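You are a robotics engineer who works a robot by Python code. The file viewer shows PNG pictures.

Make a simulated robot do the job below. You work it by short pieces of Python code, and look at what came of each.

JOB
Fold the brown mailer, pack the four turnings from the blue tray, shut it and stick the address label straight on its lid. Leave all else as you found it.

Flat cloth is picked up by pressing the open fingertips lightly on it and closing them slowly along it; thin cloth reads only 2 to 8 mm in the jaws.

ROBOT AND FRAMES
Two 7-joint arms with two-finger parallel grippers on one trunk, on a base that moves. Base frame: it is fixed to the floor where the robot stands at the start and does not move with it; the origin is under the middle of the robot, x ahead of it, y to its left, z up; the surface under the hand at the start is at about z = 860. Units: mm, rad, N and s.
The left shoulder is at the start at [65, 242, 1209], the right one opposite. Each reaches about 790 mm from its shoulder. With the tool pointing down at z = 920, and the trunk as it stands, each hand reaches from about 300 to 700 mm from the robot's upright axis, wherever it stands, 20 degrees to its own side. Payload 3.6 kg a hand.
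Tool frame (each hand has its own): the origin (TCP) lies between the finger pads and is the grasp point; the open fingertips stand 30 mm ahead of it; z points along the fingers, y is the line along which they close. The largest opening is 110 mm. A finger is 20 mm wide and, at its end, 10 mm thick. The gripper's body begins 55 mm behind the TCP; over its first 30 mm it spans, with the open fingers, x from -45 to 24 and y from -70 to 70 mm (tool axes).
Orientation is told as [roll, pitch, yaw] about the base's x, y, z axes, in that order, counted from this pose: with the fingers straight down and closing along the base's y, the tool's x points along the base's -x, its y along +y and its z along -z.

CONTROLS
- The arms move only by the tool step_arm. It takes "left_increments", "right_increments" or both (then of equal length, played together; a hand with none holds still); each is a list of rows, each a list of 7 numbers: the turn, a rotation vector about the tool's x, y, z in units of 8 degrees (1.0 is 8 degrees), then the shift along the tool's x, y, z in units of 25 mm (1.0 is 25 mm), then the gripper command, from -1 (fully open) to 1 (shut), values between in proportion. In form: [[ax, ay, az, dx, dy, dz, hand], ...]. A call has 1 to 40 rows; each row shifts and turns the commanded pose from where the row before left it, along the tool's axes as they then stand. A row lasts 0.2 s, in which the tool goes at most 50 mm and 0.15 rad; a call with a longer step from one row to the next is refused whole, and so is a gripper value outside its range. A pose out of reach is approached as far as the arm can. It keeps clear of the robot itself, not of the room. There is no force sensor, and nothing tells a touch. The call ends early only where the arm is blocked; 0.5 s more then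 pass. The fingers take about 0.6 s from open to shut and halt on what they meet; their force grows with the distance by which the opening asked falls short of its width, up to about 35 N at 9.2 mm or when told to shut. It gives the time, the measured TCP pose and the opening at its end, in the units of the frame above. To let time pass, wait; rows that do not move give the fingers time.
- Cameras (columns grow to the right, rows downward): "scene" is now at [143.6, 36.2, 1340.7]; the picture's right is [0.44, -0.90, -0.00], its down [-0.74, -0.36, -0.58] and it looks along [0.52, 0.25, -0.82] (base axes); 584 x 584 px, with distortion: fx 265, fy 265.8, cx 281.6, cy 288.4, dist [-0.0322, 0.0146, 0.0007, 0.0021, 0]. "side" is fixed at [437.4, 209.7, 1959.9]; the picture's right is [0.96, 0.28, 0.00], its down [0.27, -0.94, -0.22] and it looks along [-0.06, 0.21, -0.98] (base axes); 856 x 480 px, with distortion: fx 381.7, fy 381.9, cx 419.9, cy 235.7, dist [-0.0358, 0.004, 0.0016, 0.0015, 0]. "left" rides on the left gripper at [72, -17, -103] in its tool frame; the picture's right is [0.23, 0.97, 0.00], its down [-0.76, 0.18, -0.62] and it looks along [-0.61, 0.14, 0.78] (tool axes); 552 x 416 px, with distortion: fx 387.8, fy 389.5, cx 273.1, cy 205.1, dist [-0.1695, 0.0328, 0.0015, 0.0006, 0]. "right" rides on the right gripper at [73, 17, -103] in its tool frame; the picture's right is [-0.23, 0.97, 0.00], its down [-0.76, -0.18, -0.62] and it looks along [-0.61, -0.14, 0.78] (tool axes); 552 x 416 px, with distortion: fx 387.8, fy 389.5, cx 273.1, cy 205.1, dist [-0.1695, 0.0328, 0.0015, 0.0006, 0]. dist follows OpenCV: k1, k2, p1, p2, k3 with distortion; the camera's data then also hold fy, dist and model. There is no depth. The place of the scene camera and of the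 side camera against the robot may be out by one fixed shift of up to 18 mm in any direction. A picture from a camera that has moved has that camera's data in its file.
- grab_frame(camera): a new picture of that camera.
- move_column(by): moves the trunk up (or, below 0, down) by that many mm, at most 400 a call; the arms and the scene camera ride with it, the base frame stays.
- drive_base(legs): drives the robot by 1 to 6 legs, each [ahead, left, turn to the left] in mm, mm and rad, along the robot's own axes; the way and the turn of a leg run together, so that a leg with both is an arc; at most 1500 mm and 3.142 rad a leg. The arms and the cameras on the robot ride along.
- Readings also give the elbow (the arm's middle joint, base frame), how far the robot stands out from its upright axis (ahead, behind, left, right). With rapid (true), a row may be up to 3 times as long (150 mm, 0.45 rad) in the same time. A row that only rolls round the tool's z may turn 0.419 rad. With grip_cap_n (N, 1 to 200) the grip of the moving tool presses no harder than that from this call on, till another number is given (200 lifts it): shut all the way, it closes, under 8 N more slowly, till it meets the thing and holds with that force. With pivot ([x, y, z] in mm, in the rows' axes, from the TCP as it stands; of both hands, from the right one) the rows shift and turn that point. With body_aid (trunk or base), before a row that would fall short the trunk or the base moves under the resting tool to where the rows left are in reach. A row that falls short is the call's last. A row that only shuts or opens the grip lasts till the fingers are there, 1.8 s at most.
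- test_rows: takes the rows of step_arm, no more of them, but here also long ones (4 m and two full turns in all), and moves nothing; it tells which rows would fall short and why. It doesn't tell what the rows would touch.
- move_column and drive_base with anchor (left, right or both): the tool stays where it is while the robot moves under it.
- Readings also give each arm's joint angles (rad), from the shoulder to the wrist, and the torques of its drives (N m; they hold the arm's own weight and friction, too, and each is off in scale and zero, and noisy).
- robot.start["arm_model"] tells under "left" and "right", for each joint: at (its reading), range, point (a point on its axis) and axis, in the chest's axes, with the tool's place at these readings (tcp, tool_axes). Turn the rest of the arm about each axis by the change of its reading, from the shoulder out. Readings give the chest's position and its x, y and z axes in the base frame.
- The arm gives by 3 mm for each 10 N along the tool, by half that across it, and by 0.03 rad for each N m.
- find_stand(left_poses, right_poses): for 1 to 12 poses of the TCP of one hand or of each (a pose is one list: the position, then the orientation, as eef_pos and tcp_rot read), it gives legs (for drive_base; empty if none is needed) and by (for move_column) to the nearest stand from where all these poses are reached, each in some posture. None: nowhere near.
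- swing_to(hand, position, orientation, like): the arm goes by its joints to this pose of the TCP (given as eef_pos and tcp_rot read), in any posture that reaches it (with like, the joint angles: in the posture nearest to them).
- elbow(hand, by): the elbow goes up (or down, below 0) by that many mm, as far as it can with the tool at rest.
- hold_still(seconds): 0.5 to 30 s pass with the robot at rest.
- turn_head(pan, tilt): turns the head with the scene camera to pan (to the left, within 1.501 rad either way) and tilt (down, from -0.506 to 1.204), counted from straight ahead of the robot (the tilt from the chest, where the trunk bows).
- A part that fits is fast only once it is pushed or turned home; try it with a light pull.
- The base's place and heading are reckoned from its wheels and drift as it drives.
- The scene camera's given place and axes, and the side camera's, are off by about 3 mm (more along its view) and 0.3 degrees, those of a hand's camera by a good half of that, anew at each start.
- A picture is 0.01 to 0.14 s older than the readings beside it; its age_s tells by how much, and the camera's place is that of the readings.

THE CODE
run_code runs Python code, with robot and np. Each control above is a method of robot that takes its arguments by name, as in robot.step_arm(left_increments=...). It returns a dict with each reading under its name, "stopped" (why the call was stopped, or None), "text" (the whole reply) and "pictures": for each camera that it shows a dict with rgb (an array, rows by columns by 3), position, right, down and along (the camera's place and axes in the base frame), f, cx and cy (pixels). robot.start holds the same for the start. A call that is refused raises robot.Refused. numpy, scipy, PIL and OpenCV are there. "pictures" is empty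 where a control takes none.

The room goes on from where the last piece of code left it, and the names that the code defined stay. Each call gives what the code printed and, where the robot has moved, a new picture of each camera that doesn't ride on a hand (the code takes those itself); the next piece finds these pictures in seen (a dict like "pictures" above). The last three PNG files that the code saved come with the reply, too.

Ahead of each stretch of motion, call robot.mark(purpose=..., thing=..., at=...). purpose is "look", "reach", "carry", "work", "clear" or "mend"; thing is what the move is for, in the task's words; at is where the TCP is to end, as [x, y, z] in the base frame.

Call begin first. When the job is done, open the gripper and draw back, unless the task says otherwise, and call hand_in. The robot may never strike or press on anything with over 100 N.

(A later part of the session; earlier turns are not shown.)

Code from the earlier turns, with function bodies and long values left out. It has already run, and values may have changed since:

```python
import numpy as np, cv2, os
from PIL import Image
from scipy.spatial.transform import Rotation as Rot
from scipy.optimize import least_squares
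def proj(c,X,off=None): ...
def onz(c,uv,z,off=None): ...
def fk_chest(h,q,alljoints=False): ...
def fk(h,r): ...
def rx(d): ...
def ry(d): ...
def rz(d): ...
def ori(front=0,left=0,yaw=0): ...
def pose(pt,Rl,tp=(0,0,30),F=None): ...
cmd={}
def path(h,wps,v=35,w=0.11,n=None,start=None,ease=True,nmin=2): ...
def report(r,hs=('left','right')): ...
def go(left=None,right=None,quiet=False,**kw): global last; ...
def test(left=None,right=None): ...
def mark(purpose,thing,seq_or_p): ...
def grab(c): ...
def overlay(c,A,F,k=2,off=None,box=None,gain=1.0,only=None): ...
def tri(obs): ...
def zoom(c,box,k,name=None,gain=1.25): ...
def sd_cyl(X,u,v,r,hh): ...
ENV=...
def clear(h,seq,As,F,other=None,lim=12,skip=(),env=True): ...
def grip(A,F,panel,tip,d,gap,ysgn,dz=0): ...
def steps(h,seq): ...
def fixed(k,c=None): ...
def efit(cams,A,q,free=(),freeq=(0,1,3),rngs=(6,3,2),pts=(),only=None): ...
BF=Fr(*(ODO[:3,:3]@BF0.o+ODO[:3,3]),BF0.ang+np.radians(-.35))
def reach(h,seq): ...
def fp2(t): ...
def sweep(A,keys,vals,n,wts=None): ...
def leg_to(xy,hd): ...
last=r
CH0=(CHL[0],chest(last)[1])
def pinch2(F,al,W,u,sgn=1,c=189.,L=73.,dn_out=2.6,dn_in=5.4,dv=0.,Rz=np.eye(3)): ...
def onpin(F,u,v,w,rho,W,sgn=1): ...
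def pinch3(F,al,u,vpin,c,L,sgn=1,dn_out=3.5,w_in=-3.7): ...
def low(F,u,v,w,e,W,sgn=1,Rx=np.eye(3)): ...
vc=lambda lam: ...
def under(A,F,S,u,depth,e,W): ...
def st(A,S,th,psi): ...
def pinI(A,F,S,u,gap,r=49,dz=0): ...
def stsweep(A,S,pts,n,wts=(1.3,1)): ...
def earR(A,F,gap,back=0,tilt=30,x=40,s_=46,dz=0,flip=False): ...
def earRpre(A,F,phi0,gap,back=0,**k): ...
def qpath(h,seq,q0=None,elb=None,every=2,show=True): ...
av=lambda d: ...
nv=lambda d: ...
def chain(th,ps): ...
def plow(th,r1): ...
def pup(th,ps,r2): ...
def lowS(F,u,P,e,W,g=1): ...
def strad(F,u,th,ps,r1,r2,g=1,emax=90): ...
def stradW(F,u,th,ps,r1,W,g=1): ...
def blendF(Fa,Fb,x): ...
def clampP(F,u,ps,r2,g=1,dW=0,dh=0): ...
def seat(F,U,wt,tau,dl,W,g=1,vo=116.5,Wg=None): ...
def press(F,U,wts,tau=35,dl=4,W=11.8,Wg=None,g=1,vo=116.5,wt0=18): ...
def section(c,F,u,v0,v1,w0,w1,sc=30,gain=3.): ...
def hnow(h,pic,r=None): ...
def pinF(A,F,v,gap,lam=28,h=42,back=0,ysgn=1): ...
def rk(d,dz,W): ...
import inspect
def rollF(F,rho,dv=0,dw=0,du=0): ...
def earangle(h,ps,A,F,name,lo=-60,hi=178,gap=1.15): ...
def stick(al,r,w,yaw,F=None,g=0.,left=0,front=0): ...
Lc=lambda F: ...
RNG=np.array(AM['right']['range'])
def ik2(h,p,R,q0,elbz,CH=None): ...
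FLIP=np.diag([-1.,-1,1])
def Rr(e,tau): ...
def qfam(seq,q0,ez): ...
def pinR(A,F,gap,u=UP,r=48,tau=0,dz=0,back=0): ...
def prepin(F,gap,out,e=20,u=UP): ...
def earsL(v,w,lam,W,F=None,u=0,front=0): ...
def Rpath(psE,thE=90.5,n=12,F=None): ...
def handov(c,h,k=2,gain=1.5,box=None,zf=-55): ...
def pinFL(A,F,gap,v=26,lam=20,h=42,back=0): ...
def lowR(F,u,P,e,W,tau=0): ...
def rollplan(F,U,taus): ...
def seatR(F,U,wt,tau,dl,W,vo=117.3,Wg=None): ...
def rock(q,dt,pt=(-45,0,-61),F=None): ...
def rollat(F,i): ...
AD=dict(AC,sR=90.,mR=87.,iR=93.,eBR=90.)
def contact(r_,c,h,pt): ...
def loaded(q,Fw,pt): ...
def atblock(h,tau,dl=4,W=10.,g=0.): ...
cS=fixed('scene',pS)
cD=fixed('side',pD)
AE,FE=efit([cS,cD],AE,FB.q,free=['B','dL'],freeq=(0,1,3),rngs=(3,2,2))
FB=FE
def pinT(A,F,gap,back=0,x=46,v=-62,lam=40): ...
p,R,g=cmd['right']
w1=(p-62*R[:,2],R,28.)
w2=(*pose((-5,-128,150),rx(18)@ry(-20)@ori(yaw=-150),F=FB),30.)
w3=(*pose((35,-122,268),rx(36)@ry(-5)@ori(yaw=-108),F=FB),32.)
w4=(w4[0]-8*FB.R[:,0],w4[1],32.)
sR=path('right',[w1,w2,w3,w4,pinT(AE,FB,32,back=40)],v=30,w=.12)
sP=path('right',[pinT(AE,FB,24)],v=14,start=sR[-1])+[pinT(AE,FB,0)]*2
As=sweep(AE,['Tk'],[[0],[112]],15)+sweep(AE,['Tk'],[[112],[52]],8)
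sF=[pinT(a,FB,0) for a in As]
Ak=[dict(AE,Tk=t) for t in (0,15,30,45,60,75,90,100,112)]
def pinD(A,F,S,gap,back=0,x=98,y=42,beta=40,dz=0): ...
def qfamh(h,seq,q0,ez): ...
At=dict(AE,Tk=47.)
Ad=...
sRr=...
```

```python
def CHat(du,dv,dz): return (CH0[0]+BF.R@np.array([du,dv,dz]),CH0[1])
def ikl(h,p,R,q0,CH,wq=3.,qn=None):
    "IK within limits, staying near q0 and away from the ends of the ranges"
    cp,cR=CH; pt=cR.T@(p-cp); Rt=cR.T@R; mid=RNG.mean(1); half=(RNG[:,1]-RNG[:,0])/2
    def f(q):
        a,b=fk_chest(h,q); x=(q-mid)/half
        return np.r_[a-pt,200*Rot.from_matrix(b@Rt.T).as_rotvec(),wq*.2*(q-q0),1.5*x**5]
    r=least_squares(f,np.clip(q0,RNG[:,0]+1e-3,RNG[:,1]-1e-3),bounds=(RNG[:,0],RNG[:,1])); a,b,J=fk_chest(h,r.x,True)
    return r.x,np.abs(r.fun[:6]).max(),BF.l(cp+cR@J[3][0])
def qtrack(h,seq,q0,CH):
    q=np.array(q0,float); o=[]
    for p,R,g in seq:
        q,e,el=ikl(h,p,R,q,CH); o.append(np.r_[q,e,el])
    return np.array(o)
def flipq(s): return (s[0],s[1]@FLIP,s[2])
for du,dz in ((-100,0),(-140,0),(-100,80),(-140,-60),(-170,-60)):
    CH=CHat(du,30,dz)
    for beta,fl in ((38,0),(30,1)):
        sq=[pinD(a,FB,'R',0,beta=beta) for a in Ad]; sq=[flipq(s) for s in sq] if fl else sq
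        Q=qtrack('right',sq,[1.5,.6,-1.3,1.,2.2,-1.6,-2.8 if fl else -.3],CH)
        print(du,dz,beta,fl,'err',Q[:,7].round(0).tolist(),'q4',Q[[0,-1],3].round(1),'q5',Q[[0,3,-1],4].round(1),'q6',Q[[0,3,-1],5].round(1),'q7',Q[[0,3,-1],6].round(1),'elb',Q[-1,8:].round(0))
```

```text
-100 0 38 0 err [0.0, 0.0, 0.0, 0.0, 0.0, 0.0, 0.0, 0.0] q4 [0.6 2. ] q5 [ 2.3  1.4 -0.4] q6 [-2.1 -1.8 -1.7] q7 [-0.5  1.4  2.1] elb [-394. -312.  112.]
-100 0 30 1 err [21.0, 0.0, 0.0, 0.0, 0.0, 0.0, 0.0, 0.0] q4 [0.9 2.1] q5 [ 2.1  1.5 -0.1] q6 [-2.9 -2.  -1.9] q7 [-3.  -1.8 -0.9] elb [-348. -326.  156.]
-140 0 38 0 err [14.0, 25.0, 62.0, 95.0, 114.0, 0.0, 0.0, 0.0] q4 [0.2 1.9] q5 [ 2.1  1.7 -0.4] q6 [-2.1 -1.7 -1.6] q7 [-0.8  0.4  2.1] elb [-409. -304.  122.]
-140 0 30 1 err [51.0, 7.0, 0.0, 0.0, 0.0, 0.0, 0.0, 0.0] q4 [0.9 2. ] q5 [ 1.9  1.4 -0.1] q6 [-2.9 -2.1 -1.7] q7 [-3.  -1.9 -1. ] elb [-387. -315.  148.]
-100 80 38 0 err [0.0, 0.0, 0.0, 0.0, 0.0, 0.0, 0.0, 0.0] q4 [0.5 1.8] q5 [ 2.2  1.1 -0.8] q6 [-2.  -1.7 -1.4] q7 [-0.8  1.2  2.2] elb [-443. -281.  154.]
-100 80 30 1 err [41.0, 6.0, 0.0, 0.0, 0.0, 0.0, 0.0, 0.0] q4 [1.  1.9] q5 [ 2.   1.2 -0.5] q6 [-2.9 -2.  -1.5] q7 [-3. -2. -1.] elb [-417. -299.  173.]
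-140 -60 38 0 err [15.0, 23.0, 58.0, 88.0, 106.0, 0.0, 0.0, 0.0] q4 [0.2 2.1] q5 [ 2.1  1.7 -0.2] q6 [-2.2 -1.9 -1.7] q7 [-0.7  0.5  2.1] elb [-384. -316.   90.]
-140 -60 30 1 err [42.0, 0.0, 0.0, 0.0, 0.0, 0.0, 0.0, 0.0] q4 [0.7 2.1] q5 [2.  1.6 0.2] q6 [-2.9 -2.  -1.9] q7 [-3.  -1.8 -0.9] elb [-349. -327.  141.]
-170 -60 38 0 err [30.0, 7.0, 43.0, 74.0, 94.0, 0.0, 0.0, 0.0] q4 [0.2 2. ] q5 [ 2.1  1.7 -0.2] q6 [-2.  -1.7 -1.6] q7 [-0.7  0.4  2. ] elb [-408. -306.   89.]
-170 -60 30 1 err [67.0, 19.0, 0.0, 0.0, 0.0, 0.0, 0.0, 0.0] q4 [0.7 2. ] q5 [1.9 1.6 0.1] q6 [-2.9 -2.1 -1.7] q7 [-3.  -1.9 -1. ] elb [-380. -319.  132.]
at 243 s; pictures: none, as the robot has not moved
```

```python
def pinTL(A,F,gap,back=0,x=46,v=50,lam=15):
    d=np.array([np.cos(np.radians(lam)),np.sin(np.radians(lam))])
    return grip(A,F,'Tk',np.array([x,v])+back*d,d,gap,-1)
Rc=seatR(FB,33,28,30,0,9.4,vo=117.9,Wg=0)
print(FB.l(cmd['right'][0]+30*cmd['right'][1][:,2]).round(1),FB.l(Rc[0]+30*Rc[1][:,2]).round(1))
for lam in (5,15,25):
    sq=[pinTL(a,FB,0,lam=lam) for a in Ak]
    Q=qtrack('left',sq,[1.7,.4,-1.3,1.4,2.,-2.4,.6],CH0); print(lam,'err',Q[:,7].max().round(1),'q4',Q[:,3].round(1).tolist(),'q5',Q[:,4].round(1).tolist(),'q6',Q[:,5].round(1).tolist(),'q7',Q[[0,-1],6].round(1))
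    clear('left',sq,Ak,FB,('right',Rc),lim=30,skip=('Tk',)); reach('left',sq)
p,R,g=cmd['left']; o1=(p,R,26.)
w1=pinFL(AE,FB,28,back=48)
w2=(*pose((5,58,215),rx(-17)@ry(-8)@ori(yaw=-90),F=FB),30.)
w3=(*pose((58,60,296),rx(-15)@ry(0)@ori(yaw=-90),F=FB),32.)
sL=[tuple(cmd['left'])]*3+[o1,o1]+path('left',[w1,w2,w3,pinTL(AE,FB,32,back=36)],v=30,w=.12,start=o1)
sR=path('right',[Rc],n=3)
clear('left',sL,AE,FB,('right',Rc),lim=22); print(len(sL),steps('left',sL))
sP=path('left',[pinTL(AE,FB,24)],v=14,start=sL[-1])+[pinTL(AE,FB,0)]*2
As=sweep(AE,['Tk'],[[0],[112]],16)+sweep(AE,['Tk'],[[112],[54]],9); sF=[pinTL(a,FB,0) for a in As]
test(sL+sP+sF,sR);
```

```text
[  35.3 -112.1   28. ] [  33.  -113.2   28. ]
5 err 0.0 q4 [1.2, 1.6, 1.9, 2.1, 2.3, 2.4, 2.4, 2.3, 2.2] q5 [2.6, 2.3, 2.0, 1.7, 1.4, 1.2, 0.6, 0.1, -0.3] q6 [-2.3, -2.0, -1.9, -1.9, -2.0, -2.2, -2.4, -2.2, -2.0] q7 [0.3 0.6]
left clear: {}
left wrist-shoulder 268 5 526 0
15 err 0.0 q4 [1.3, 1.7, 1.9, 2.2, 2.4, 2.5, 2.5, 2.4, 2.2] q5 [2.5, 2.3, 2.0, 1.6, 1.3, 0.9, 0.3, -0.0, -0.4] q6 [-2.2, -2.0, -1.8, -1.8, -1.9, -2.0, -2.0, -1.9, -1.8] q7 [0.3 0.6]
left clear: {}
left wrist-shoulder 251 5 513 0
25 err 0.0 q4 [1.4, 1.7, 2.0, 2.2, 2.4, 2.5, 2.5, 2.4, 2.3] q5 [2.5, 2.2, 1.9, 1.6, 1.2, 0.7, 0.1, -0.3, -0.7] q6 [-2.1, -1.9, -1.8, -1.7, -1.7, -1.6, -1.5, -1.4, -1.3] q7 [0.2 0.4]
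left clear: {}
left wrist-shoulder 246 5 500 0
left clear: {'f+/F': (1.0, 0), 'f-/F': (1.0, 0), 'f+/Tk': (11.9, 18), 'f-/Tk': (18.8, 19)}
20 (np.float64(0.052), np.float64(30.6))
every row is in reach
at 243 s; pictures: scene, side
```

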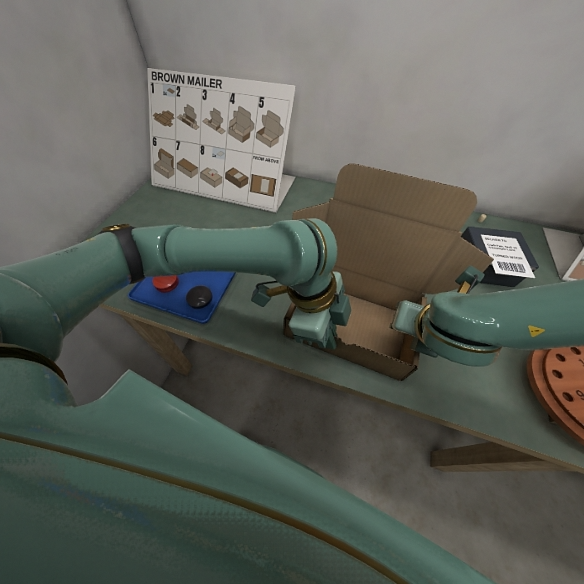

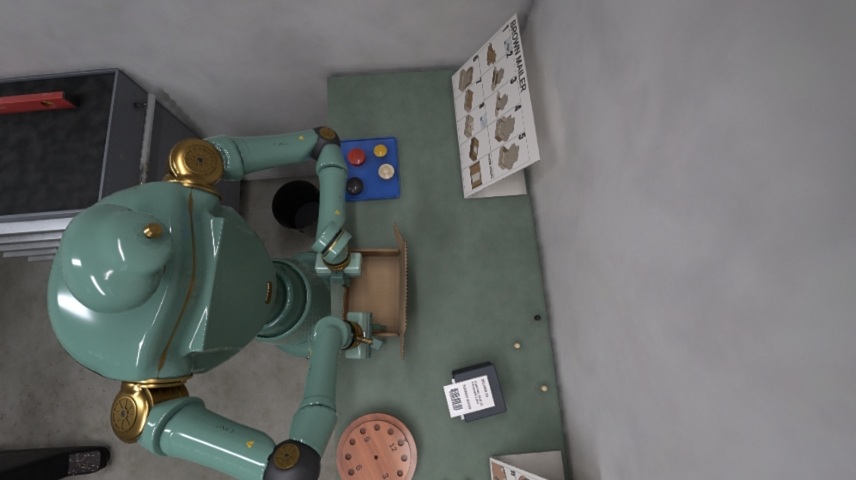

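```python
def pinTL(A,F,gap,back=0,x=46,v=18,lam=10):
    d=np.array([np.cos(np.radians(lam)),np.sin(np.radians(lam))])
    return grip(A,F,'Tk',np.array([x,v])+back*d,d,gap,-1)
sq=[pinTL(a,FB,0) for a in Ak]; clear('left',sq,Ak,FB,('right',Rc),lim=40,skip=('Tk',)); reach('left',sq)
w2=(*pose((0,38,215),rx(-14)@ry(-8)@ori(yaw=-90),F=FB),30.)
w3=(*pose((58,28,300),rx(-11)@ry(0)@ori(yaw=-90),F=FB),32.)
sL=[tuple(cmd['left'])]*2+[o1,o1]+path('left',[w1,w2,w3,pinTL(AE,FB,32,back=36)],v=30,w=.12,start=o1)
clear('left',sL,AE,FB,('right',Rc),lim=22)
mark('reach','tuck flap of the lid',sL)
r=go(sL,sR,grip_cap_n=18)
pL=grab('left'); pD=grab('side'); pS=grab('scene'); cS=fixed('scene',pS); cD=fixed('side',pD); cL=hnow('left',pL)
Image.fromarray(overlay(cL,AE,FB,2,gain=1.2,only=('Tk','Ld','B','F','mR','dR'))).save('b.png')
Image.fromarray(overlay(cS,AE,FB,3,box=(240,130,540,440),gain=1.25)).save('a.png')
```

```text
left clear: {'f-/Ld': (36.3, 8)}
left wrist-shoulder 279 5 530 0
left clear: {'f+/F': (1.0, 0), 'f-/F': (1.0, 0), 'f+/Tk': (14.7, 17), 'f-/Tk': (19.8, 18)}
t 247.5 rows 19
left cmd tip [ 72.9  47.7 294.3] | eef-cmd [-0.5  1.8  3.3] fk-cmd [0.3 1.8 3.9] rot [-0.5 -0.2  0.1] open 32.1 q [1.845, 0.218, -1.237, 1.124, 2.642, -2.381, 0.374] elbow [-60. 302. 403.]
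right cmd tip [-10.2 -83.9  27.7] | eef-cmd [ 0.3  1.1 -0.9] fk-cmd [-0.2  0.2 -0. ] rot [0.1 0.3 0.2] open 9.5 q [1.991, 0.288, -2.368, 2.105, -2.628, 1.166, 1.778] elbow [-137. -284.  412.]
at 248 s; pictures: scene, side, b.png, a.png
```

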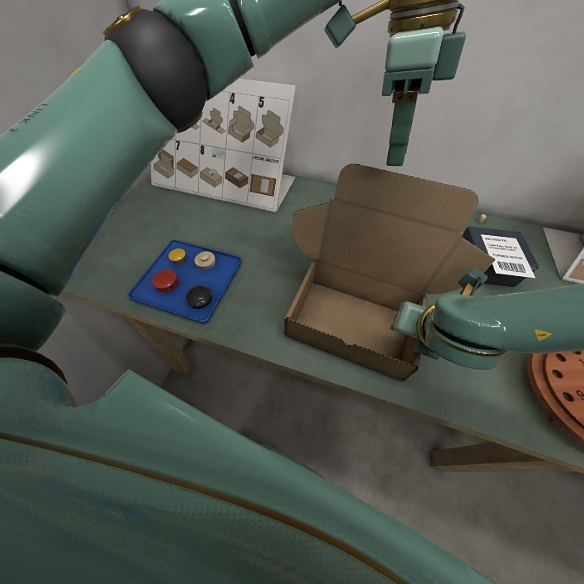

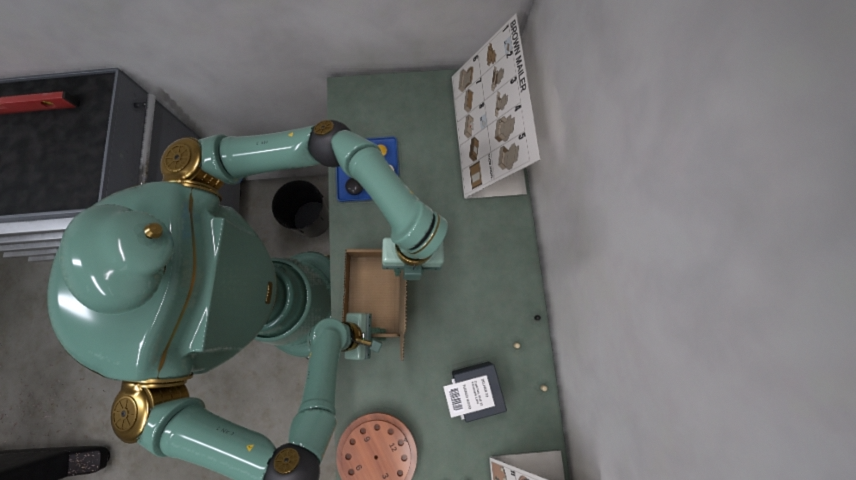

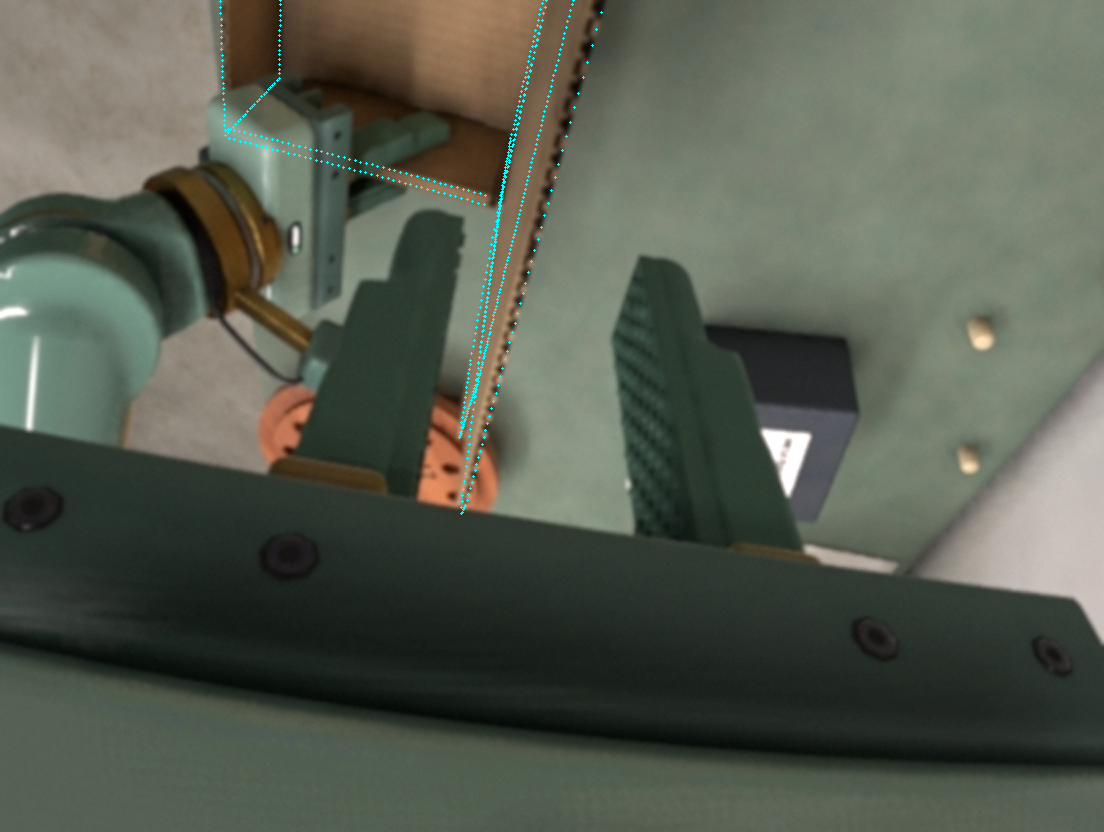

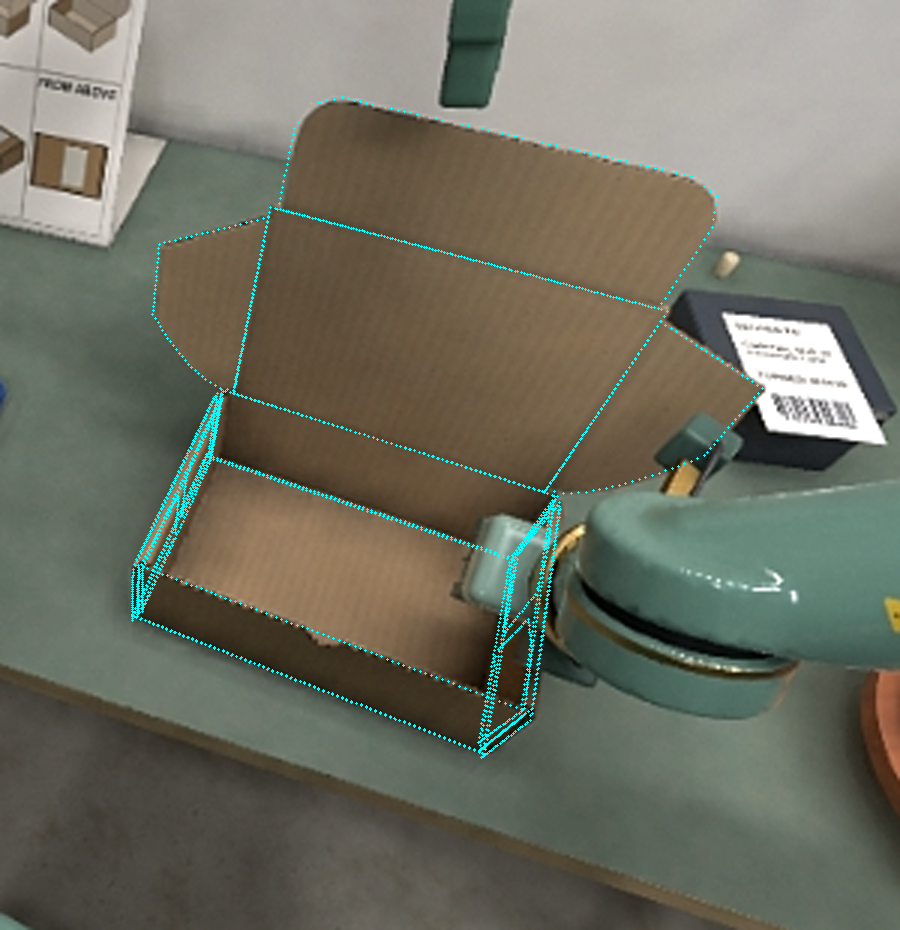

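```python
cS_items=cS
sP=path('left',[pinTL(AE,FB,24,x=45)],v=14)+[pinTL(AE,FB,0,x=45)]*2
mark('reach','tuck flap of the lid',sP)
r=go(sP,None,grip_cap_n=20)
off=(np.array(r['left_eef_pos'])+fk('left',r)[0])/2-cmd['left'][0]; print(off@FB.R)
if 1.5<r['left_gripper_width']<4.5 and np.linalg.norm(off)<5:
    As=sweep(AE,['Tk'],[[0],[112]],17)+sweep(AE,['Tk'],[[112],[54]],10); sF=[pinTL(a,FB,0,x=45) for a in As]; print(steps('left',sF))
    mark('work','tuck flap of the lid',sF)
    r=go(sF,None,grip_cap_n=20); report(r,['right'])
    AE=As[-1]
pL=grab('left'); pD=grab('side'); pS=grab('scene'); cS=fixed('scene',pS); cD=fixed('side',pD); cL=hnow('left',pL)
Image.fromarray(overlay(cL,AE,FB,2,gain=1.2,only=('Tk','Ld','B','F','mR','dR'))).save('b.png')
Image.fromarray(overlay(cS,AE,FB,3,box=(240,130,540,440),gain=1.25)).save('a.png')
```

```text
t 250.8 rows 7
left cmd tip [ 68.2  41.7 258.1] | eef-cmd [0.4 1.3 2.5] fk-cmd [-0.   0.8  4.1] rot [-0.2 -0.1  0.3] open 2.0 q [1.763, 0.23, -1.229, 1.203, 2.541, -2.309, 0.361] elbow [-61. 308. 381.]
[0.13 1.08 3.28]
(np.float64(0.12), np.float64(9.0))
t 256.6 rows 27
left cmd tip [ 30.   44.6 243.9] | eef-cmd [-0.5  0.4  2.7] fk-cmd [-1.6  0.6  3.1] rot [-0.  -0.1  0.2] open 2.0 q [1.532, 0.419, -1.237, 2.231, 1.552, -2.25, 0.757] elbow [-64. 361. 308.]
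right cmd tip [-10.2 -83.9  27.7] | eef-cmd [-0.4  0.4 -2.4] fk-cmd [-0.5  0.1 -1. ] rot [0.  0.3 0.2] open 9.5 q [1.997, 0.286, -2.367, 2.11, -2.625, 1.169, 1.778] elbow [-136. -284.  415.]
at 257 s; pictures: scene, side, b.png, a.png
```

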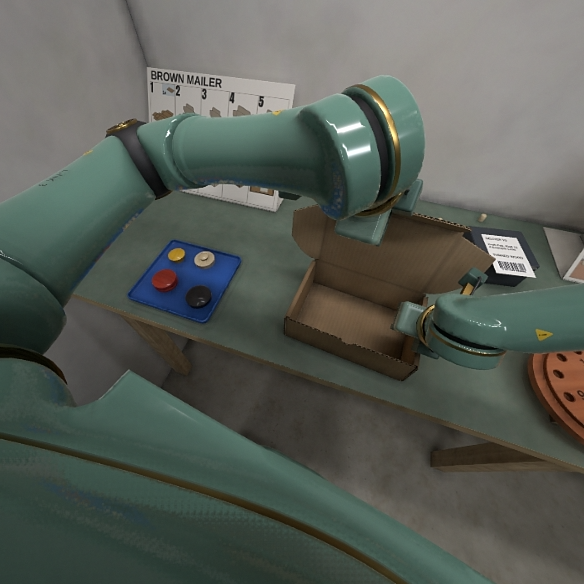

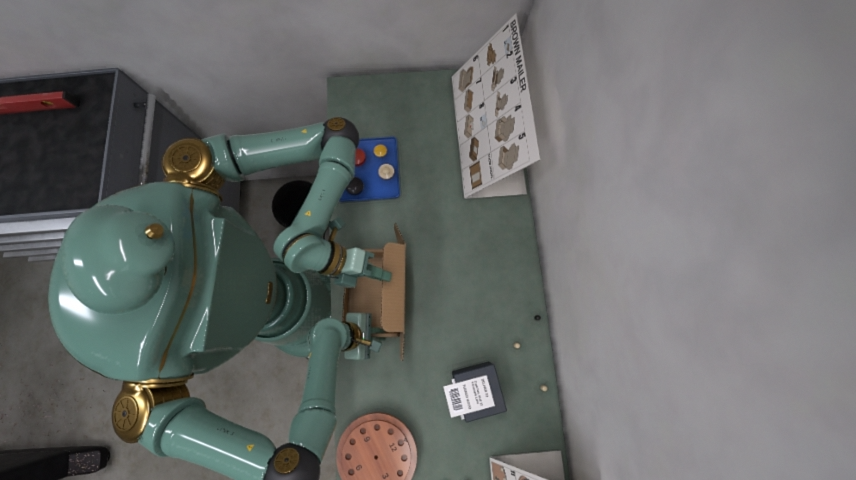

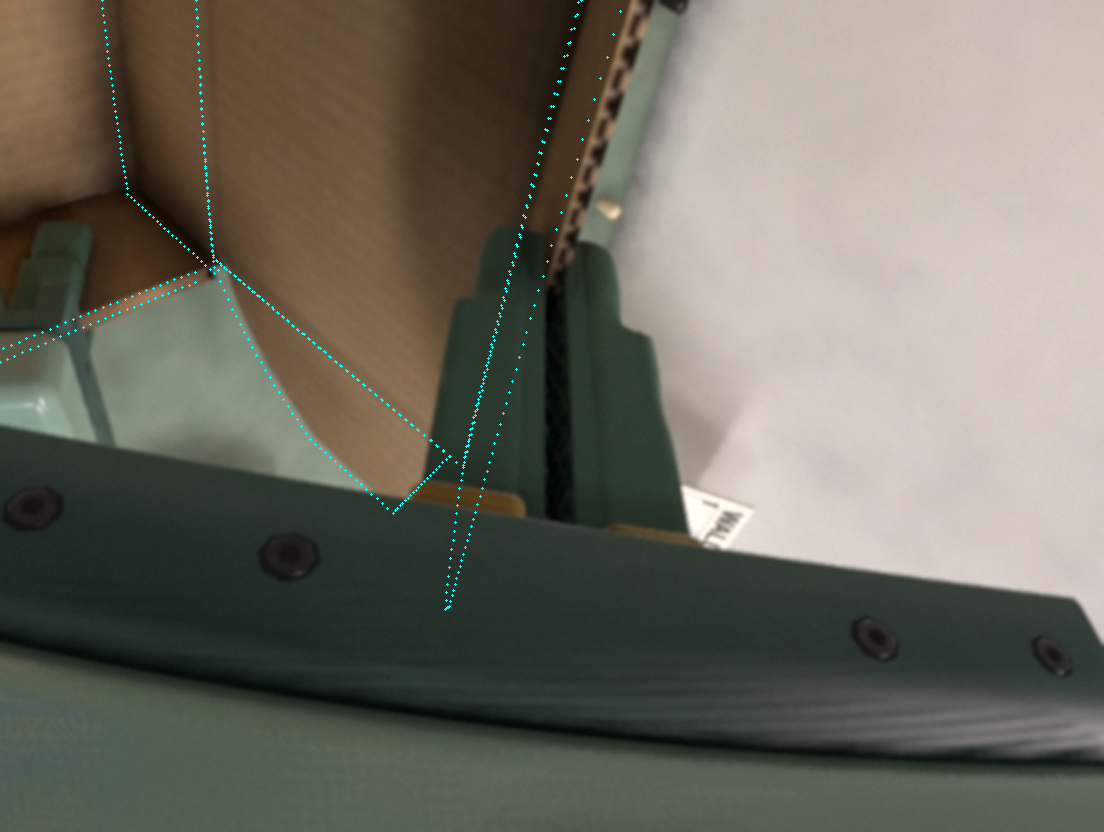

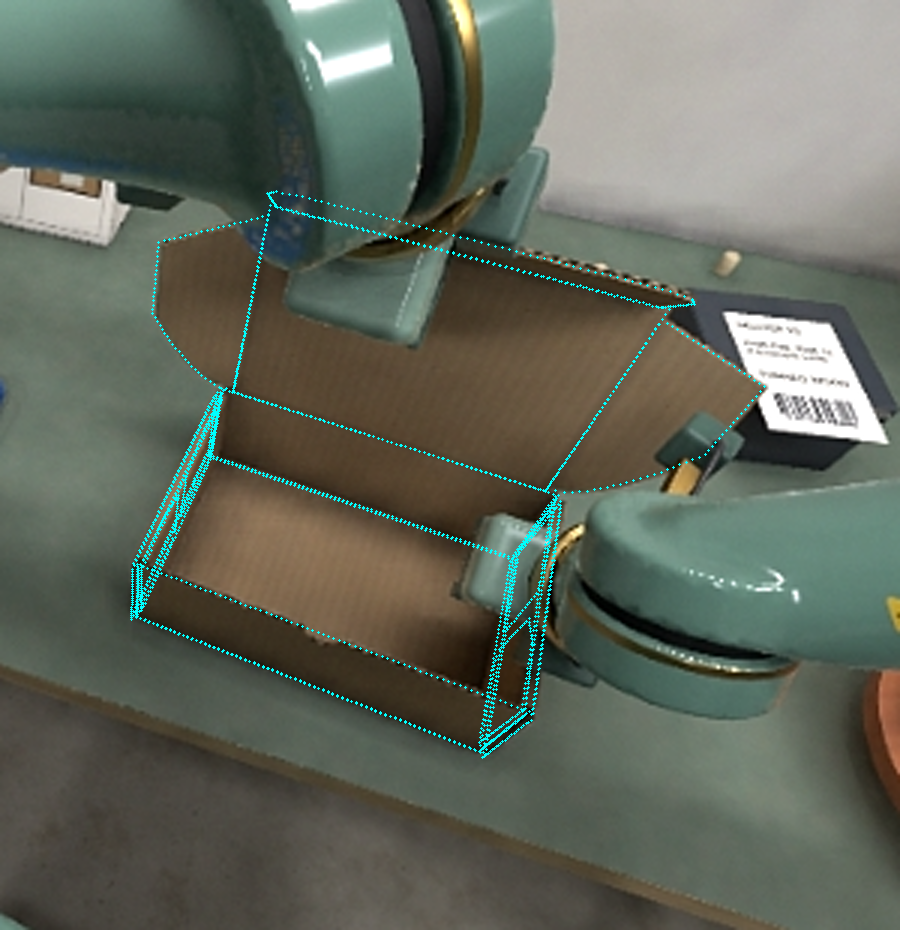

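```python
IT={'yellow':((8,461),40,21),'wheel':((18,385),48,25),'red':((-65,447),54,25),'black':((-75,349),55,22)}
def itemov(c,box,k,IT=IT,gain=1.3,w0=3):
    im=zoom(c,box,k,gain=gain)
    for n,(xy,D,h) in IT.items():
        a=np.linspace(0,2*np.pi,40)
        for w,col in ((w0,(255,0,255)),(h,(0,255,255))):
            for q in proj(c,BF.w(np.c_[xy[0]+D/2*np.cos(a),xy[1]+D/2*np.sin(a),np.full(40,w)])):
                if q[0]>-5000: cv2.circle(im,(int((q[0]-box[0]+.5)*k),int((q[1]-box[1]+.5)*k)),1,col,-1)
    return im
Image.fromarray(itemov(cS,(125,235,245,330),9)).save('a.png')
Image.fromarray(zoom(cS,(125,235,245,330),9,gain=1.5)).save('b.png')
Image.fromarray(itemov(cD,(330,130,410,210),9)).save('c.png')
```

```text
at 257 s; pictures: a.png, b.png, c.png
```

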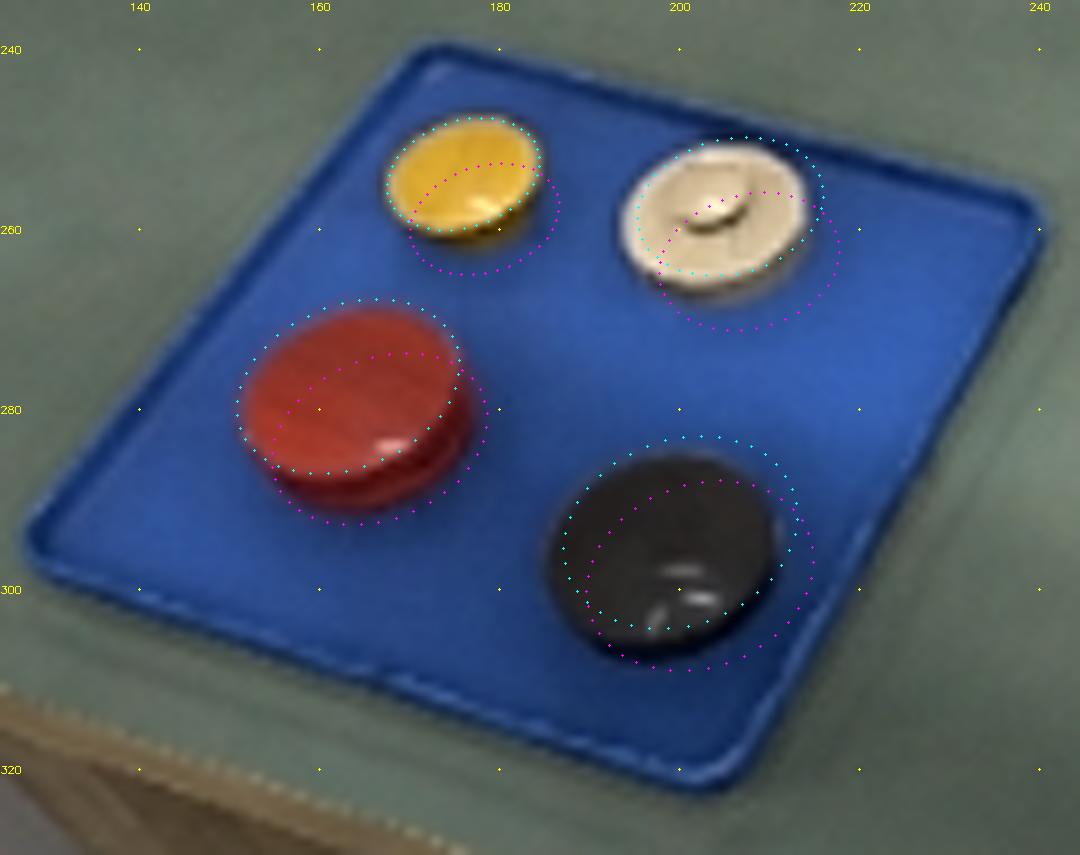

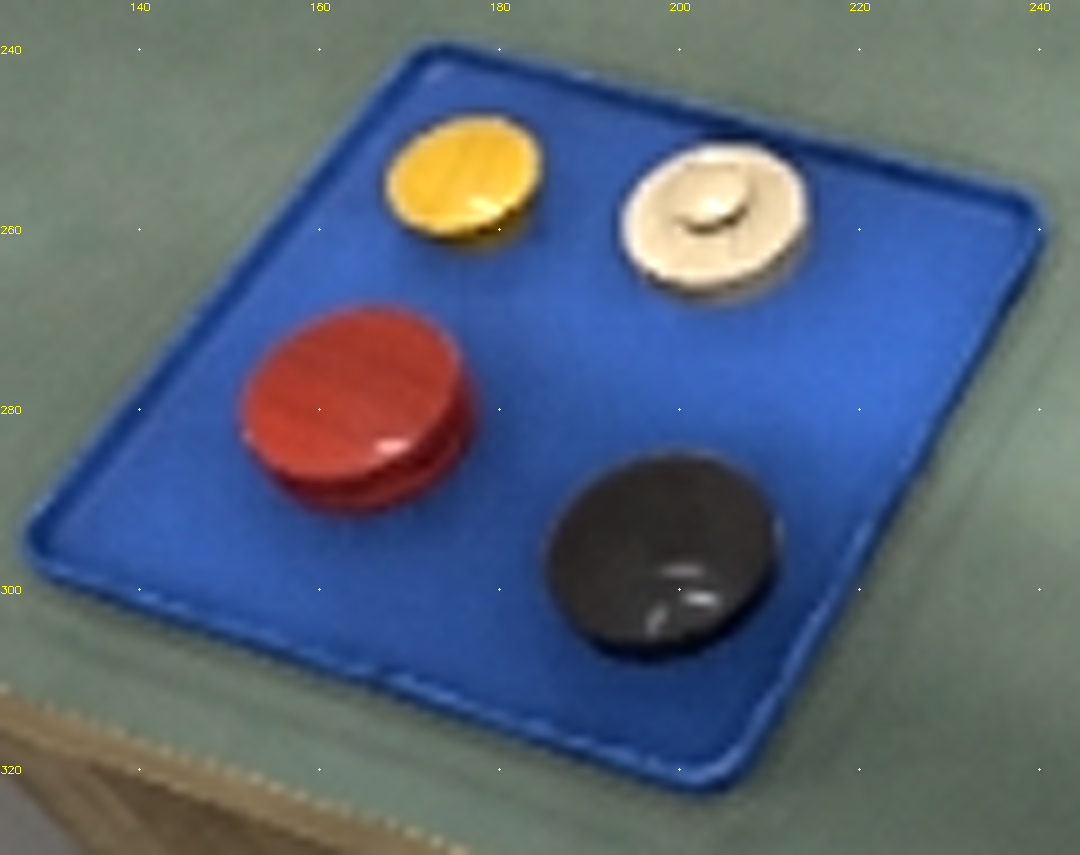

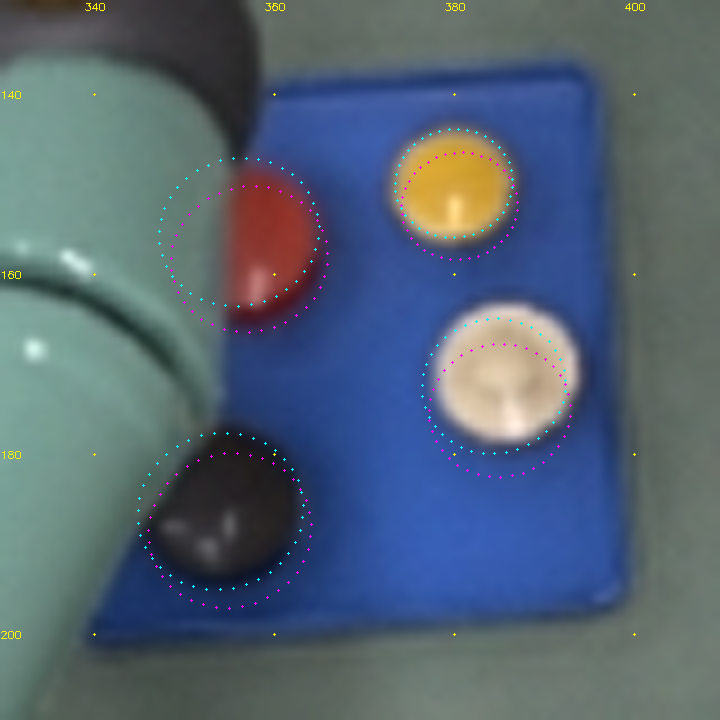

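```python
ob={'yellow':((176.2,254.3),(379.6,150.2)),'wheel':((203.8,258.3),(385.8,170.7)),'black':((198.1,296.3),(354.5,186.4)),'red':((164.2,280.1),(356.2,156.9))}
for n,(a,b) in ob.items():
    X=tri([(cS,a),(cD,b)]); print(n,BF.l(X).round(1),(proj(cS,X)[0]-a).round(1),(proj(cD,X)[0]-b).round(1),[BF.l(onz(cS,a,BF.w((0,0,w))[2])[0])[:2].round(1).tolist() for w in (10,15,20)])
for n,px in (('tray fl',(126.5+1,294.5)),('fr',(203.5,321)),('br',(239.5,258.5)),('bl',(172.5,239.5))): print(n,BF.l(onz(cS,px,BF.w((0,0,14))[2])[0]).round(1))
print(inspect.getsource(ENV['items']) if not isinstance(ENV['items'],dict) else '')
```

```text
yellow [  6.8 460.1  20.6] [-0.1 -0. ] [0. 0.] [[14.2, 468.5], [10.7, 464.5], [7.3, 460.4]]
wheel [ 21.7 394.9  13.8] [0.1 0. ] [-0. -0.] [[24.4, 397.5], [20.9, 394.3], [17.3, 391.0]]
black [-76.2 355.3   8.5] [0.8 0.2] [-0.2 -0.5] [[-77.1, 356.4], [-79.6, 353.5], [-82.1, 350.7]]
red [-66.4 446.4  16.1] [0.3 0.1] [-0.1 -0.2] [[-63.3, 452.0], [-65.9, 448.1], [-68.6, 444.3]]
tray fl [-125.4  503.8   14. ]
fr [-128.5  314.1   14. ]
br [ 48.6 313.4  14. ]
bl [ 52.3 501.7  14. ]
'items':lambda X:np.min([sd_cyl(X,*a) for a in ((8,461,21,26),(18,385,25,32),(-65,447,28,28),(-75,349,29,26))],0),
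at 257 s; pictures: none, as the robot has not moved
```

```python
IT={'yellow':((7,460.3),39,23),'wheel':((21.5,394.5),46,21),'red':((-66.3,446.7),52,28),'black':((-77.5,355),53,20)}
ENV['items']=lambda X:np.min([sd_cyl(X,xy[0],xy[1],D/2,h) for xy,D,h in IT.values()]+[np.full(len(X),999.)],0)
At=dict(AE,Tk=47.)
def jpath(h,qa,qb,CH,g,n=24):
    cp,cR=CH; o=[]
    for t in np.linspace(0,1,n):
        p,R=fk_chest(h,np.array(qa)*(1-t)+np.array(qb)*t); o.append((cp+cR@p,cR@R,g))
    return o
CHn=CHat(-85,30,0); tgt=pinD(At,FB,'R',34,back=50,beta=38)
qB,e,el=ikl('right',tgt[0],tgt[1],np.array([1.5,.6,-1.3,1.,2.2,-1.8,-.4]),CHn); print('B',qB.round(2),round(e,1),el.round(0),BF.l(tgt[0]).round(0))
p,R,g=cmd['right']; oR=(p,R,28.); r1=(p-62*R[:,2],R,30.)
for tip,e_,tau in (((-10,-190,150),60,22),((-10,-230,170),40,15),((0,-260,190),30,10)):
    wq=(*pose(tip,Rr(e_,tau),F=FB),34.); sq=path('right',[r1,wq],v=30,w=.12,start=oR)
    qA=qpath('right',sq,show=False)[-1]; J=jpath('right',qA,qB,CHn,34.)
    T_=np.array([FB.l(p+30*R[:,2]) for p,R,g in J]); print(tip,e_,'qA',qA.round(1),'len',np.linalg.norm(np.diff(T_,axis=0),axis=1).sum().round(0),T_[::4].round(0).tolist())
    clear('right',J,At,FB,lim=40)
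```

```text
B [ 1.54  0.37 -0.84  0.69  2.44 -2.27 -0.41] 0.0 [-225. -279.  318.] [  49. -172.  232.]
(-10, -190, 150) 60 qA [ 2.3  1.1 -2.4  2.4 -1.9  0.7  1.1] len 987.0 [[-97.0, -166.0, 150.0], [9.0, -89.0, 285.0], [136.0, -121.0, 445.0], [229.0, -248.0, 479.0], [239.0, -315.0, 356.0], [166.0, -250.0, 232.0]]
right clear: {'f+/dR': (29.6, 23), 'f-/dR': (29.6, 23), 'f+/Tk': (38.1, 4)}
(-10, -230, 170) 40 qA [ 2.1  1.4 -2.2  2.1 -1.1  0.8  0.2] len 839.0 [[-97.0, -206.0, 170.0], [64.0, -214.0, 308.0], [181.0, -288.0, 411.0], [235.0, -364.0, 400.0], [224.0, -353.0, 302.0], [158.0, -255.0, 223.0]]
right clear: {'f+/dR': (29.6, 23), 'f-/dR': (29.6, 23)}
(0, -260, 190) 30 qA [ 2.   1.4 -2.1  1.9 -0.8  1.  -0.2] len 800.0 [[-87.0, -236.0, 190.0], [83.0, -254.0, 314.0], [197.0, -325.0, 398.0], [245.0, -383.0, 375.0], [228.0, -352.0, 283.0], [159.0, -250.0, 218.0]]
right clear: {'f+/dR': (29.6, 23), 'f-/dR': (29.6, 23)}
at 257 s; pictures: none, as the robot has not moved
```

```python
res=[]
for wd,out in ((62,0),(75,60)):
  r1=(p-wd*R[:,2]+FB.R@[0,-out,out*.3],R,30.)
  qA=qpath('right',path('right',[r1],start=oR),show=False)[-1]
  for tip in ((30,-190,190),(60,-200,230),(90,-230,250),(20,-240,200)):
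    for e_,tau in ((45,10),(55,25),(35,0),(60,5),(45,30)):
        for roll in (40,90):
            Rw=Rr(e_,tau)@rz(roll); wq=(*pose(tip,Rw,F=FB),34.)
            qB,er,el=ikl('right',wq[0],wq[1],np.array([1.6,.8,-1.5,1.6,2.2,-1.,-1.5]),CH0)
            if er>1 or qB[5]>-.55: continue
            J=jpath('right',qA,qB,CH0,30.,16); T_=np.array([FB.l(a+30*b[:,2]) for a,b,c in J])
            L1=np.linalg.norm(np.diff(T_,axis=0),axis=1).sum(); L2=np.linalg.norm(wq[0]+BF.R@[-85,30,0]-tgt[0])
            res.append((round(L1+L2+out),round(L1),wd,out,tip,e_,tau,roll,qB.round(1).tolist(),round(Rot.from_matrix(wq[1].T@tgt[1]).magnitude(),1),J))
res.sort(key=lambda t:t[0])
for x_ in res[:8]:
    print(x_[:-1]); clear('right',x_[-1],At,FB,lim=30)
```

```text
(850, 708, 62, 0, (60, -200, 230), 45, 30, 90, [1.7, 1.3, -1.5, 2.2, 1.8, -0.8, -0.3], 0.6)
right clear: {'f+/sR': (-0.3, 1), 'f+/mR': (0.2, 1), 'f+/F': (1.0, 2), 'f-/F': (1.1, 2), 'f+/eFR': (2.7, 1), 'f+/iR': (3.6, 2), 'f-/mR': (12.1, 0), 'f-/iR': (12.1, 0), 'f+/Tk': (15.5, 11), 'f-/sR': (17.8, 0), 'f-/eFR': (23.1, 0), 'f+/eBR': (25.6, 0), 'f-/eBR': (25.7, 0)}
(859, 718, 62, 0, (60, -200, 230), 45, 30, 40, [1.6, 1.2, -1.4, 2.2, 1.8, -0.9, -1.1], 1.1)
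right clear: {'f+/sR': (-1.0, 1), 'f+/mR': (-1.0, 1), 'f+/F': (-0.8, 2), 'f-/F': (0.9, 2), 'f+/eFR': (1.4, 1), 'f+/iR': (3.9, 1), 'f-/mR': (12.1, 0), 'f-/iR': (12.1, 0), 'f+/Tk': (16.8, 11), 'f-/sR': (17.8, 0), 'f-/eFR': (23.1, 0), 'cam/Tk': (25.4, 7), 'f+/eBR': (25.6, 0), 'f-/eBR': (25.7, 0)}
(861, 689, 62, 0, (30, -190, 190), 45, 30, 90, [1.5, 1.3, -1.4, 2.3, 1.6, -0.8, -0.2], 0.6)
right clear: {'f+/sR': (-0.2, 1), 'f+/mR': (0.4, 1), 'f+/eFR': (2.8, 1), 'f-/F': (2.9, 2), 'f+/F': (3.0, 2), 'f+/iR': (5.8, 1), 'f-/Tk': (10.9, 11), 'f-/mR': (12.1, 0), 'f-/iR': (12.1, 0), 'f+/Tk': (12.7, 12), 'f-/sR': (17.8, 0), 'f-/eFR': (23.1, 0), 'f+/eBR': (25.6, 0), 'f-/eBR': (25.7, 0)}
(861, 742, 62, 0, (90, -230, 250), 45, 30, 90, [1.7, 1.2, -1.5, 2.0, 2.0, -0.9, -0.5], 0.6)
right clear: {'f+/F': (-0.8, 2), 'f+/sR': (-0.6, 1), 'f+/mR': (-0.4, 1), 'f+/eFR': (2.4, 1), 'f-/F': (2.4, 2), 'f+/iR': (5.3, 1), 'f-/mR': (12.1, 0), 'f-/iR': (12.1, 0), 'cam/Tk': (16.8, 7), 'f-/sR': (17.8, 0), 'f-/eFR': (23.1, 0), 'f+/Tk': (23.1, 9), 'f+/eBR': (25.6, 0), 'f-/eBR': (25.7, 0)}
(863, 691, 62, 0, (30, -190, 190), 45, 30, 40, [1.5, 1.3, -1.4, 2.3, 1.6, -0.8, -1.1], 1.1)
right clear: {'f+/sR': (-0.9, 1), 'f+/mR': (-0.1, 1), 'f+/F': (0.5, 2), 'f+/eFR': (2.2, 1), 'f+/iR': (5.0, 2), 'f-/F': (5.0, 2), 'f-/Tk': (9.2, 12), 'f+/Tk': (9.6, 12), 'f-/mR': (12.1, 0), 'f-/iR': (12.1, 0), 'f-/sR': (17.8, 0), 'f-/eFR': (23.1, 0), 'f+/eBR': (25.6, 0), 'f-/eBR': (25.7, 0)}
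(873, 671, 75, 60, (60, -200, 230), 45, 30, 90, [1.7, 1.3, -1.5, 2.2, 1.8, -0.8, -0.3], 0.6)
right clear: {'f+/Tk': (21.5, 10), 'f-/sR': (25.4, 1), 'f-/mR': (25.4, 1), 'f-/F': (27.5, 2), 'f-/iR': (28.0, 1), 'f+/sR': (28.7, 2), 'f-/eFR': (28.9, 1), 'f+/mR': (29.1, 2)}
(877, 757, 62, 0, (90, -230, 250), 45, 30, 40, [1.6, 1.2, -1.4, 2.0, 2.0, -0.9, -1.3], 1.1)
right clear: {'f+/F': (-0.9, 2), 'f+/mR': (-0.8, 1), 'f+/sR': (0.1, 1), 'f+/eFR': (0.3, 1), 'f+/iR': (2.6, 1), 'f-/F': (3.7, 2), 'cam/Tk': (11.1, 6), 'f-/mR': (12.1, 0), 'f-/iR': (12.1, 0), 'f-/sR': (17.8, 0), 'body/Tk': (22.0, 9), 'f-/eFR': (23.1, 0), 'f+/eBR': (25.6, 0), 'f-/eBR': (25.7, 0), 'f+/Tk': (27.3, 9)}
(881, 701, 75, 60, (90, -230, 250), 45, 30, 90, [1.7, 1.2, -1.5, 2.0, 2.0, -0.9, -0.5], 0.6)
right clear: {'f-/sR': (26.4, 1), 'f-/mR': (26.4, 1), 'f-/iR': (28.9, 1), 'f+/sR': (29.3, 2), 'f-/F': (29.4, 2), 'f+/mR': (29.8, 2)}
at 257 s; pictures: none, as the robot has not moved
```

```python
p,R,g=cmd['right']; oR=(p,R,28.); r1=(p-62*R[:,2],R,30.)
wq=(*pose((0,-215,165),Rr(36,22),F=FB),34.)
sR=[tuple(cmd['right'])]*2+[oR,oR]+path('right',[r1,wq],v=30,w=.11,start=oR)
def top(xy,w,W,tau=0,yaw=0,F=None,hc=None):
    "tip over xy at height w (box or table frame), leaning toward the robot by tau about the point at height hc"
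    F=F or BF; Rl=rz(FB.q[3]-(0 if F is BF else F.q[3]))@ry(-tau)@ori(yaw=yaw); hc=w if hc is None else hc
    s=(w-hc)/np.cos(np.radians(tau)); P=np.array([xy[0],xy[1],hc])-Rl[:,2]*s
    return (*pose(P,Rl,F=F),float(W))
p,R,g=cmd['left']; oL=(p,R,30.); l1=(p-40*R[:,2],R,34.)
pre=top(IT['black'][0],62,66,0,-90)
l2=(*pose((-62,240,165),ry(-18)@ori(yaw=-90),F=FB),56.)
sL=[oL,oL]+path('left',[l1,l2,pre],v=34,w=.12,start=oL)
print(len(sL),len(sR),steps('left',sL),steps('right',sR))
clear('left',sL,At,FB,('right',sR),lim=30); clear('right',sR,At,FB,lim=20)
t_=test(sL,sR)
if 'every row' in t_['text']:
    mark('reach','black turning in the blue tray',sL)
    r=go(sL,sR,grip_cap_n=18)
    pL=grab('left'); pD=grab('side'); pS=grab('scene'); cS=fixed('scene',pS); cD=fixed('side',pD); cL=hnow('left',pL)
    Image.fromarray(itemov(cL,(0,0,552,416),2,gain=1.4)).save('b.png')
    Image.fromarray(overlay(cS,At,FB,3,box=(240,130,540,440),gain=1.25)).save('a.png')
```

```text
18 18 (np.float64(0.07), np.float64(35.1)) (np.float64(0.094), np.float64(26.4))
left clear: {'f+/Tk': (5.9, 1), 'f-/Tk': (19.2, 1)}
right clear: {'f+/eBR': (-0.9, 0), 'f-/eBR': (-0.9, 0), 'f+/mR': (-0.5, 0), 'f-/mR': (-0.5, 0), 'f+/sR': (0.9, 1), 'f-/iR': (1.1, 0), 'f+/iR': (1.9, 1), 'f-/sR': (2.1, 0), 'body/mR': (6.3, 0), 'body/iR': (6.3, 0), 'body/sR': (6.6, 0), 'f+/eFR': (8.4, 0), 'f-/eFR': (8.4, 0), 'body/eFR': (10.1, 3)}
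left hand would fall short: row 9, 10, 11, 12 (row 9: joint 4 at its end (1 is at the shoulder); short by 30.0 mm and 0.052 rad; another posture of the arm reaches the last pose; with body_aid the robot looks for a place from which the rows are in reach)
at 257 s; pictures: scene, side
```

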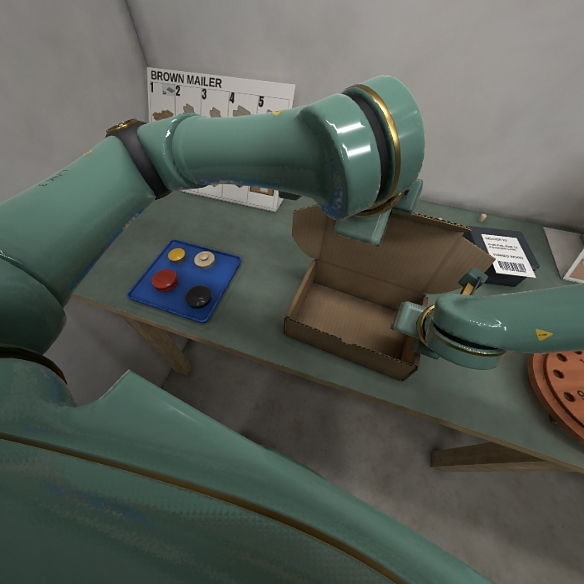

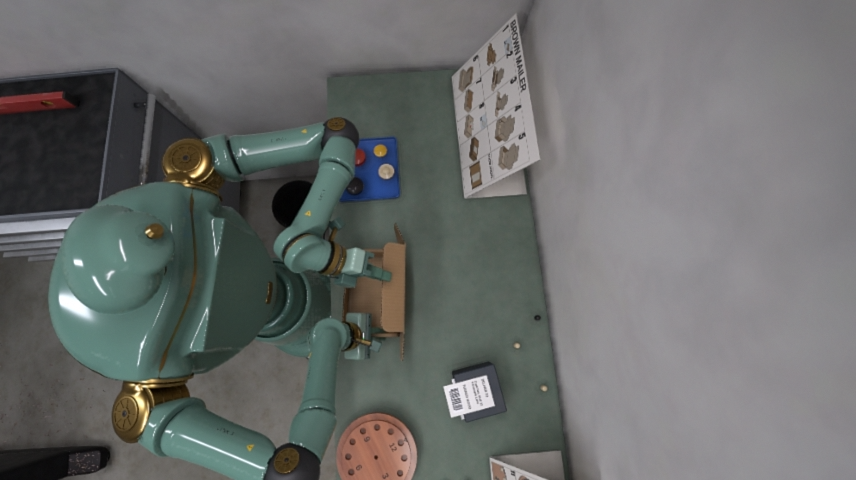

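```python
l2=(*pose((-2,135,240),ry(-20)@rx(-5)@ori(yaw=-90),F=FB),44.); l3=(*pose((-45,262,165),ry(-3)@ori(yaw=-90),F=FB),58.)
l1=(p-34*R[:,2],R,34.)
sL=[oL,oL]+path('left',[l1,l2,l3,pre],v=34,w=.12,start=oL)
print(len(sL),steps('left',sL)); reach('left',sL)
clear('left',sL,At,FB,('right',sR),lim=30)
t_=test(sL,sR)
if 'every row' in t_['text']:
    mark('reach','black turning in the blue tray',sL)
    r=go(sL,sR,grip_cap_n=18)
    pL=grab('left'); pD=grab('side'); pS=grab('scene'); cS=fixed('scene',pS); cD=fixed('side',pD); cL=hnow('left',pL)
    Image.fromarray(itemov(cL,(0,0,552,416),2,gain=1.4)).save('b.png')
    Image.fromarray(overlay(cS,At,FB,3,box=(240,130,540,440),gain=1.25)).save('a.png')
```

```text
18 (np.float64(0.107), np.float64(32.1))
left wrist-shoulder 295 14 319 0
left clear: {'f+/Tk': (5.9, 1), 'f-/Tk': (19.2, 1)}
every row is in reach
t 261.3 rows 18
left cmd tip [-77.5 355.   62. ] | eef-cmd [-1.7  1.9  2.2] fk-cmd [-2.4  1.8  3. ] rot [-0.1 -0.1  0.1] open 66.1 q [1.035, 1.37, -1.077, 2.299, 1.955, -1.854, -0.038] elbow [-257.  586.  300.]
right cmd tip [ -50.8 -183.   164.7] | eef-cmd [ 0.3 -1.3 -1.7] fk-cmd [-1.8 -1.2 -0.3] rot [-0.2  0.2 -0.2] open 33.5 q [1.984, 1.41, -2.094, 2.199, -1.141, 0.56, 0.339] elbow [-384. -494.  348.]
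at 261 s; pictures: scene, side, b.png, a.png
```

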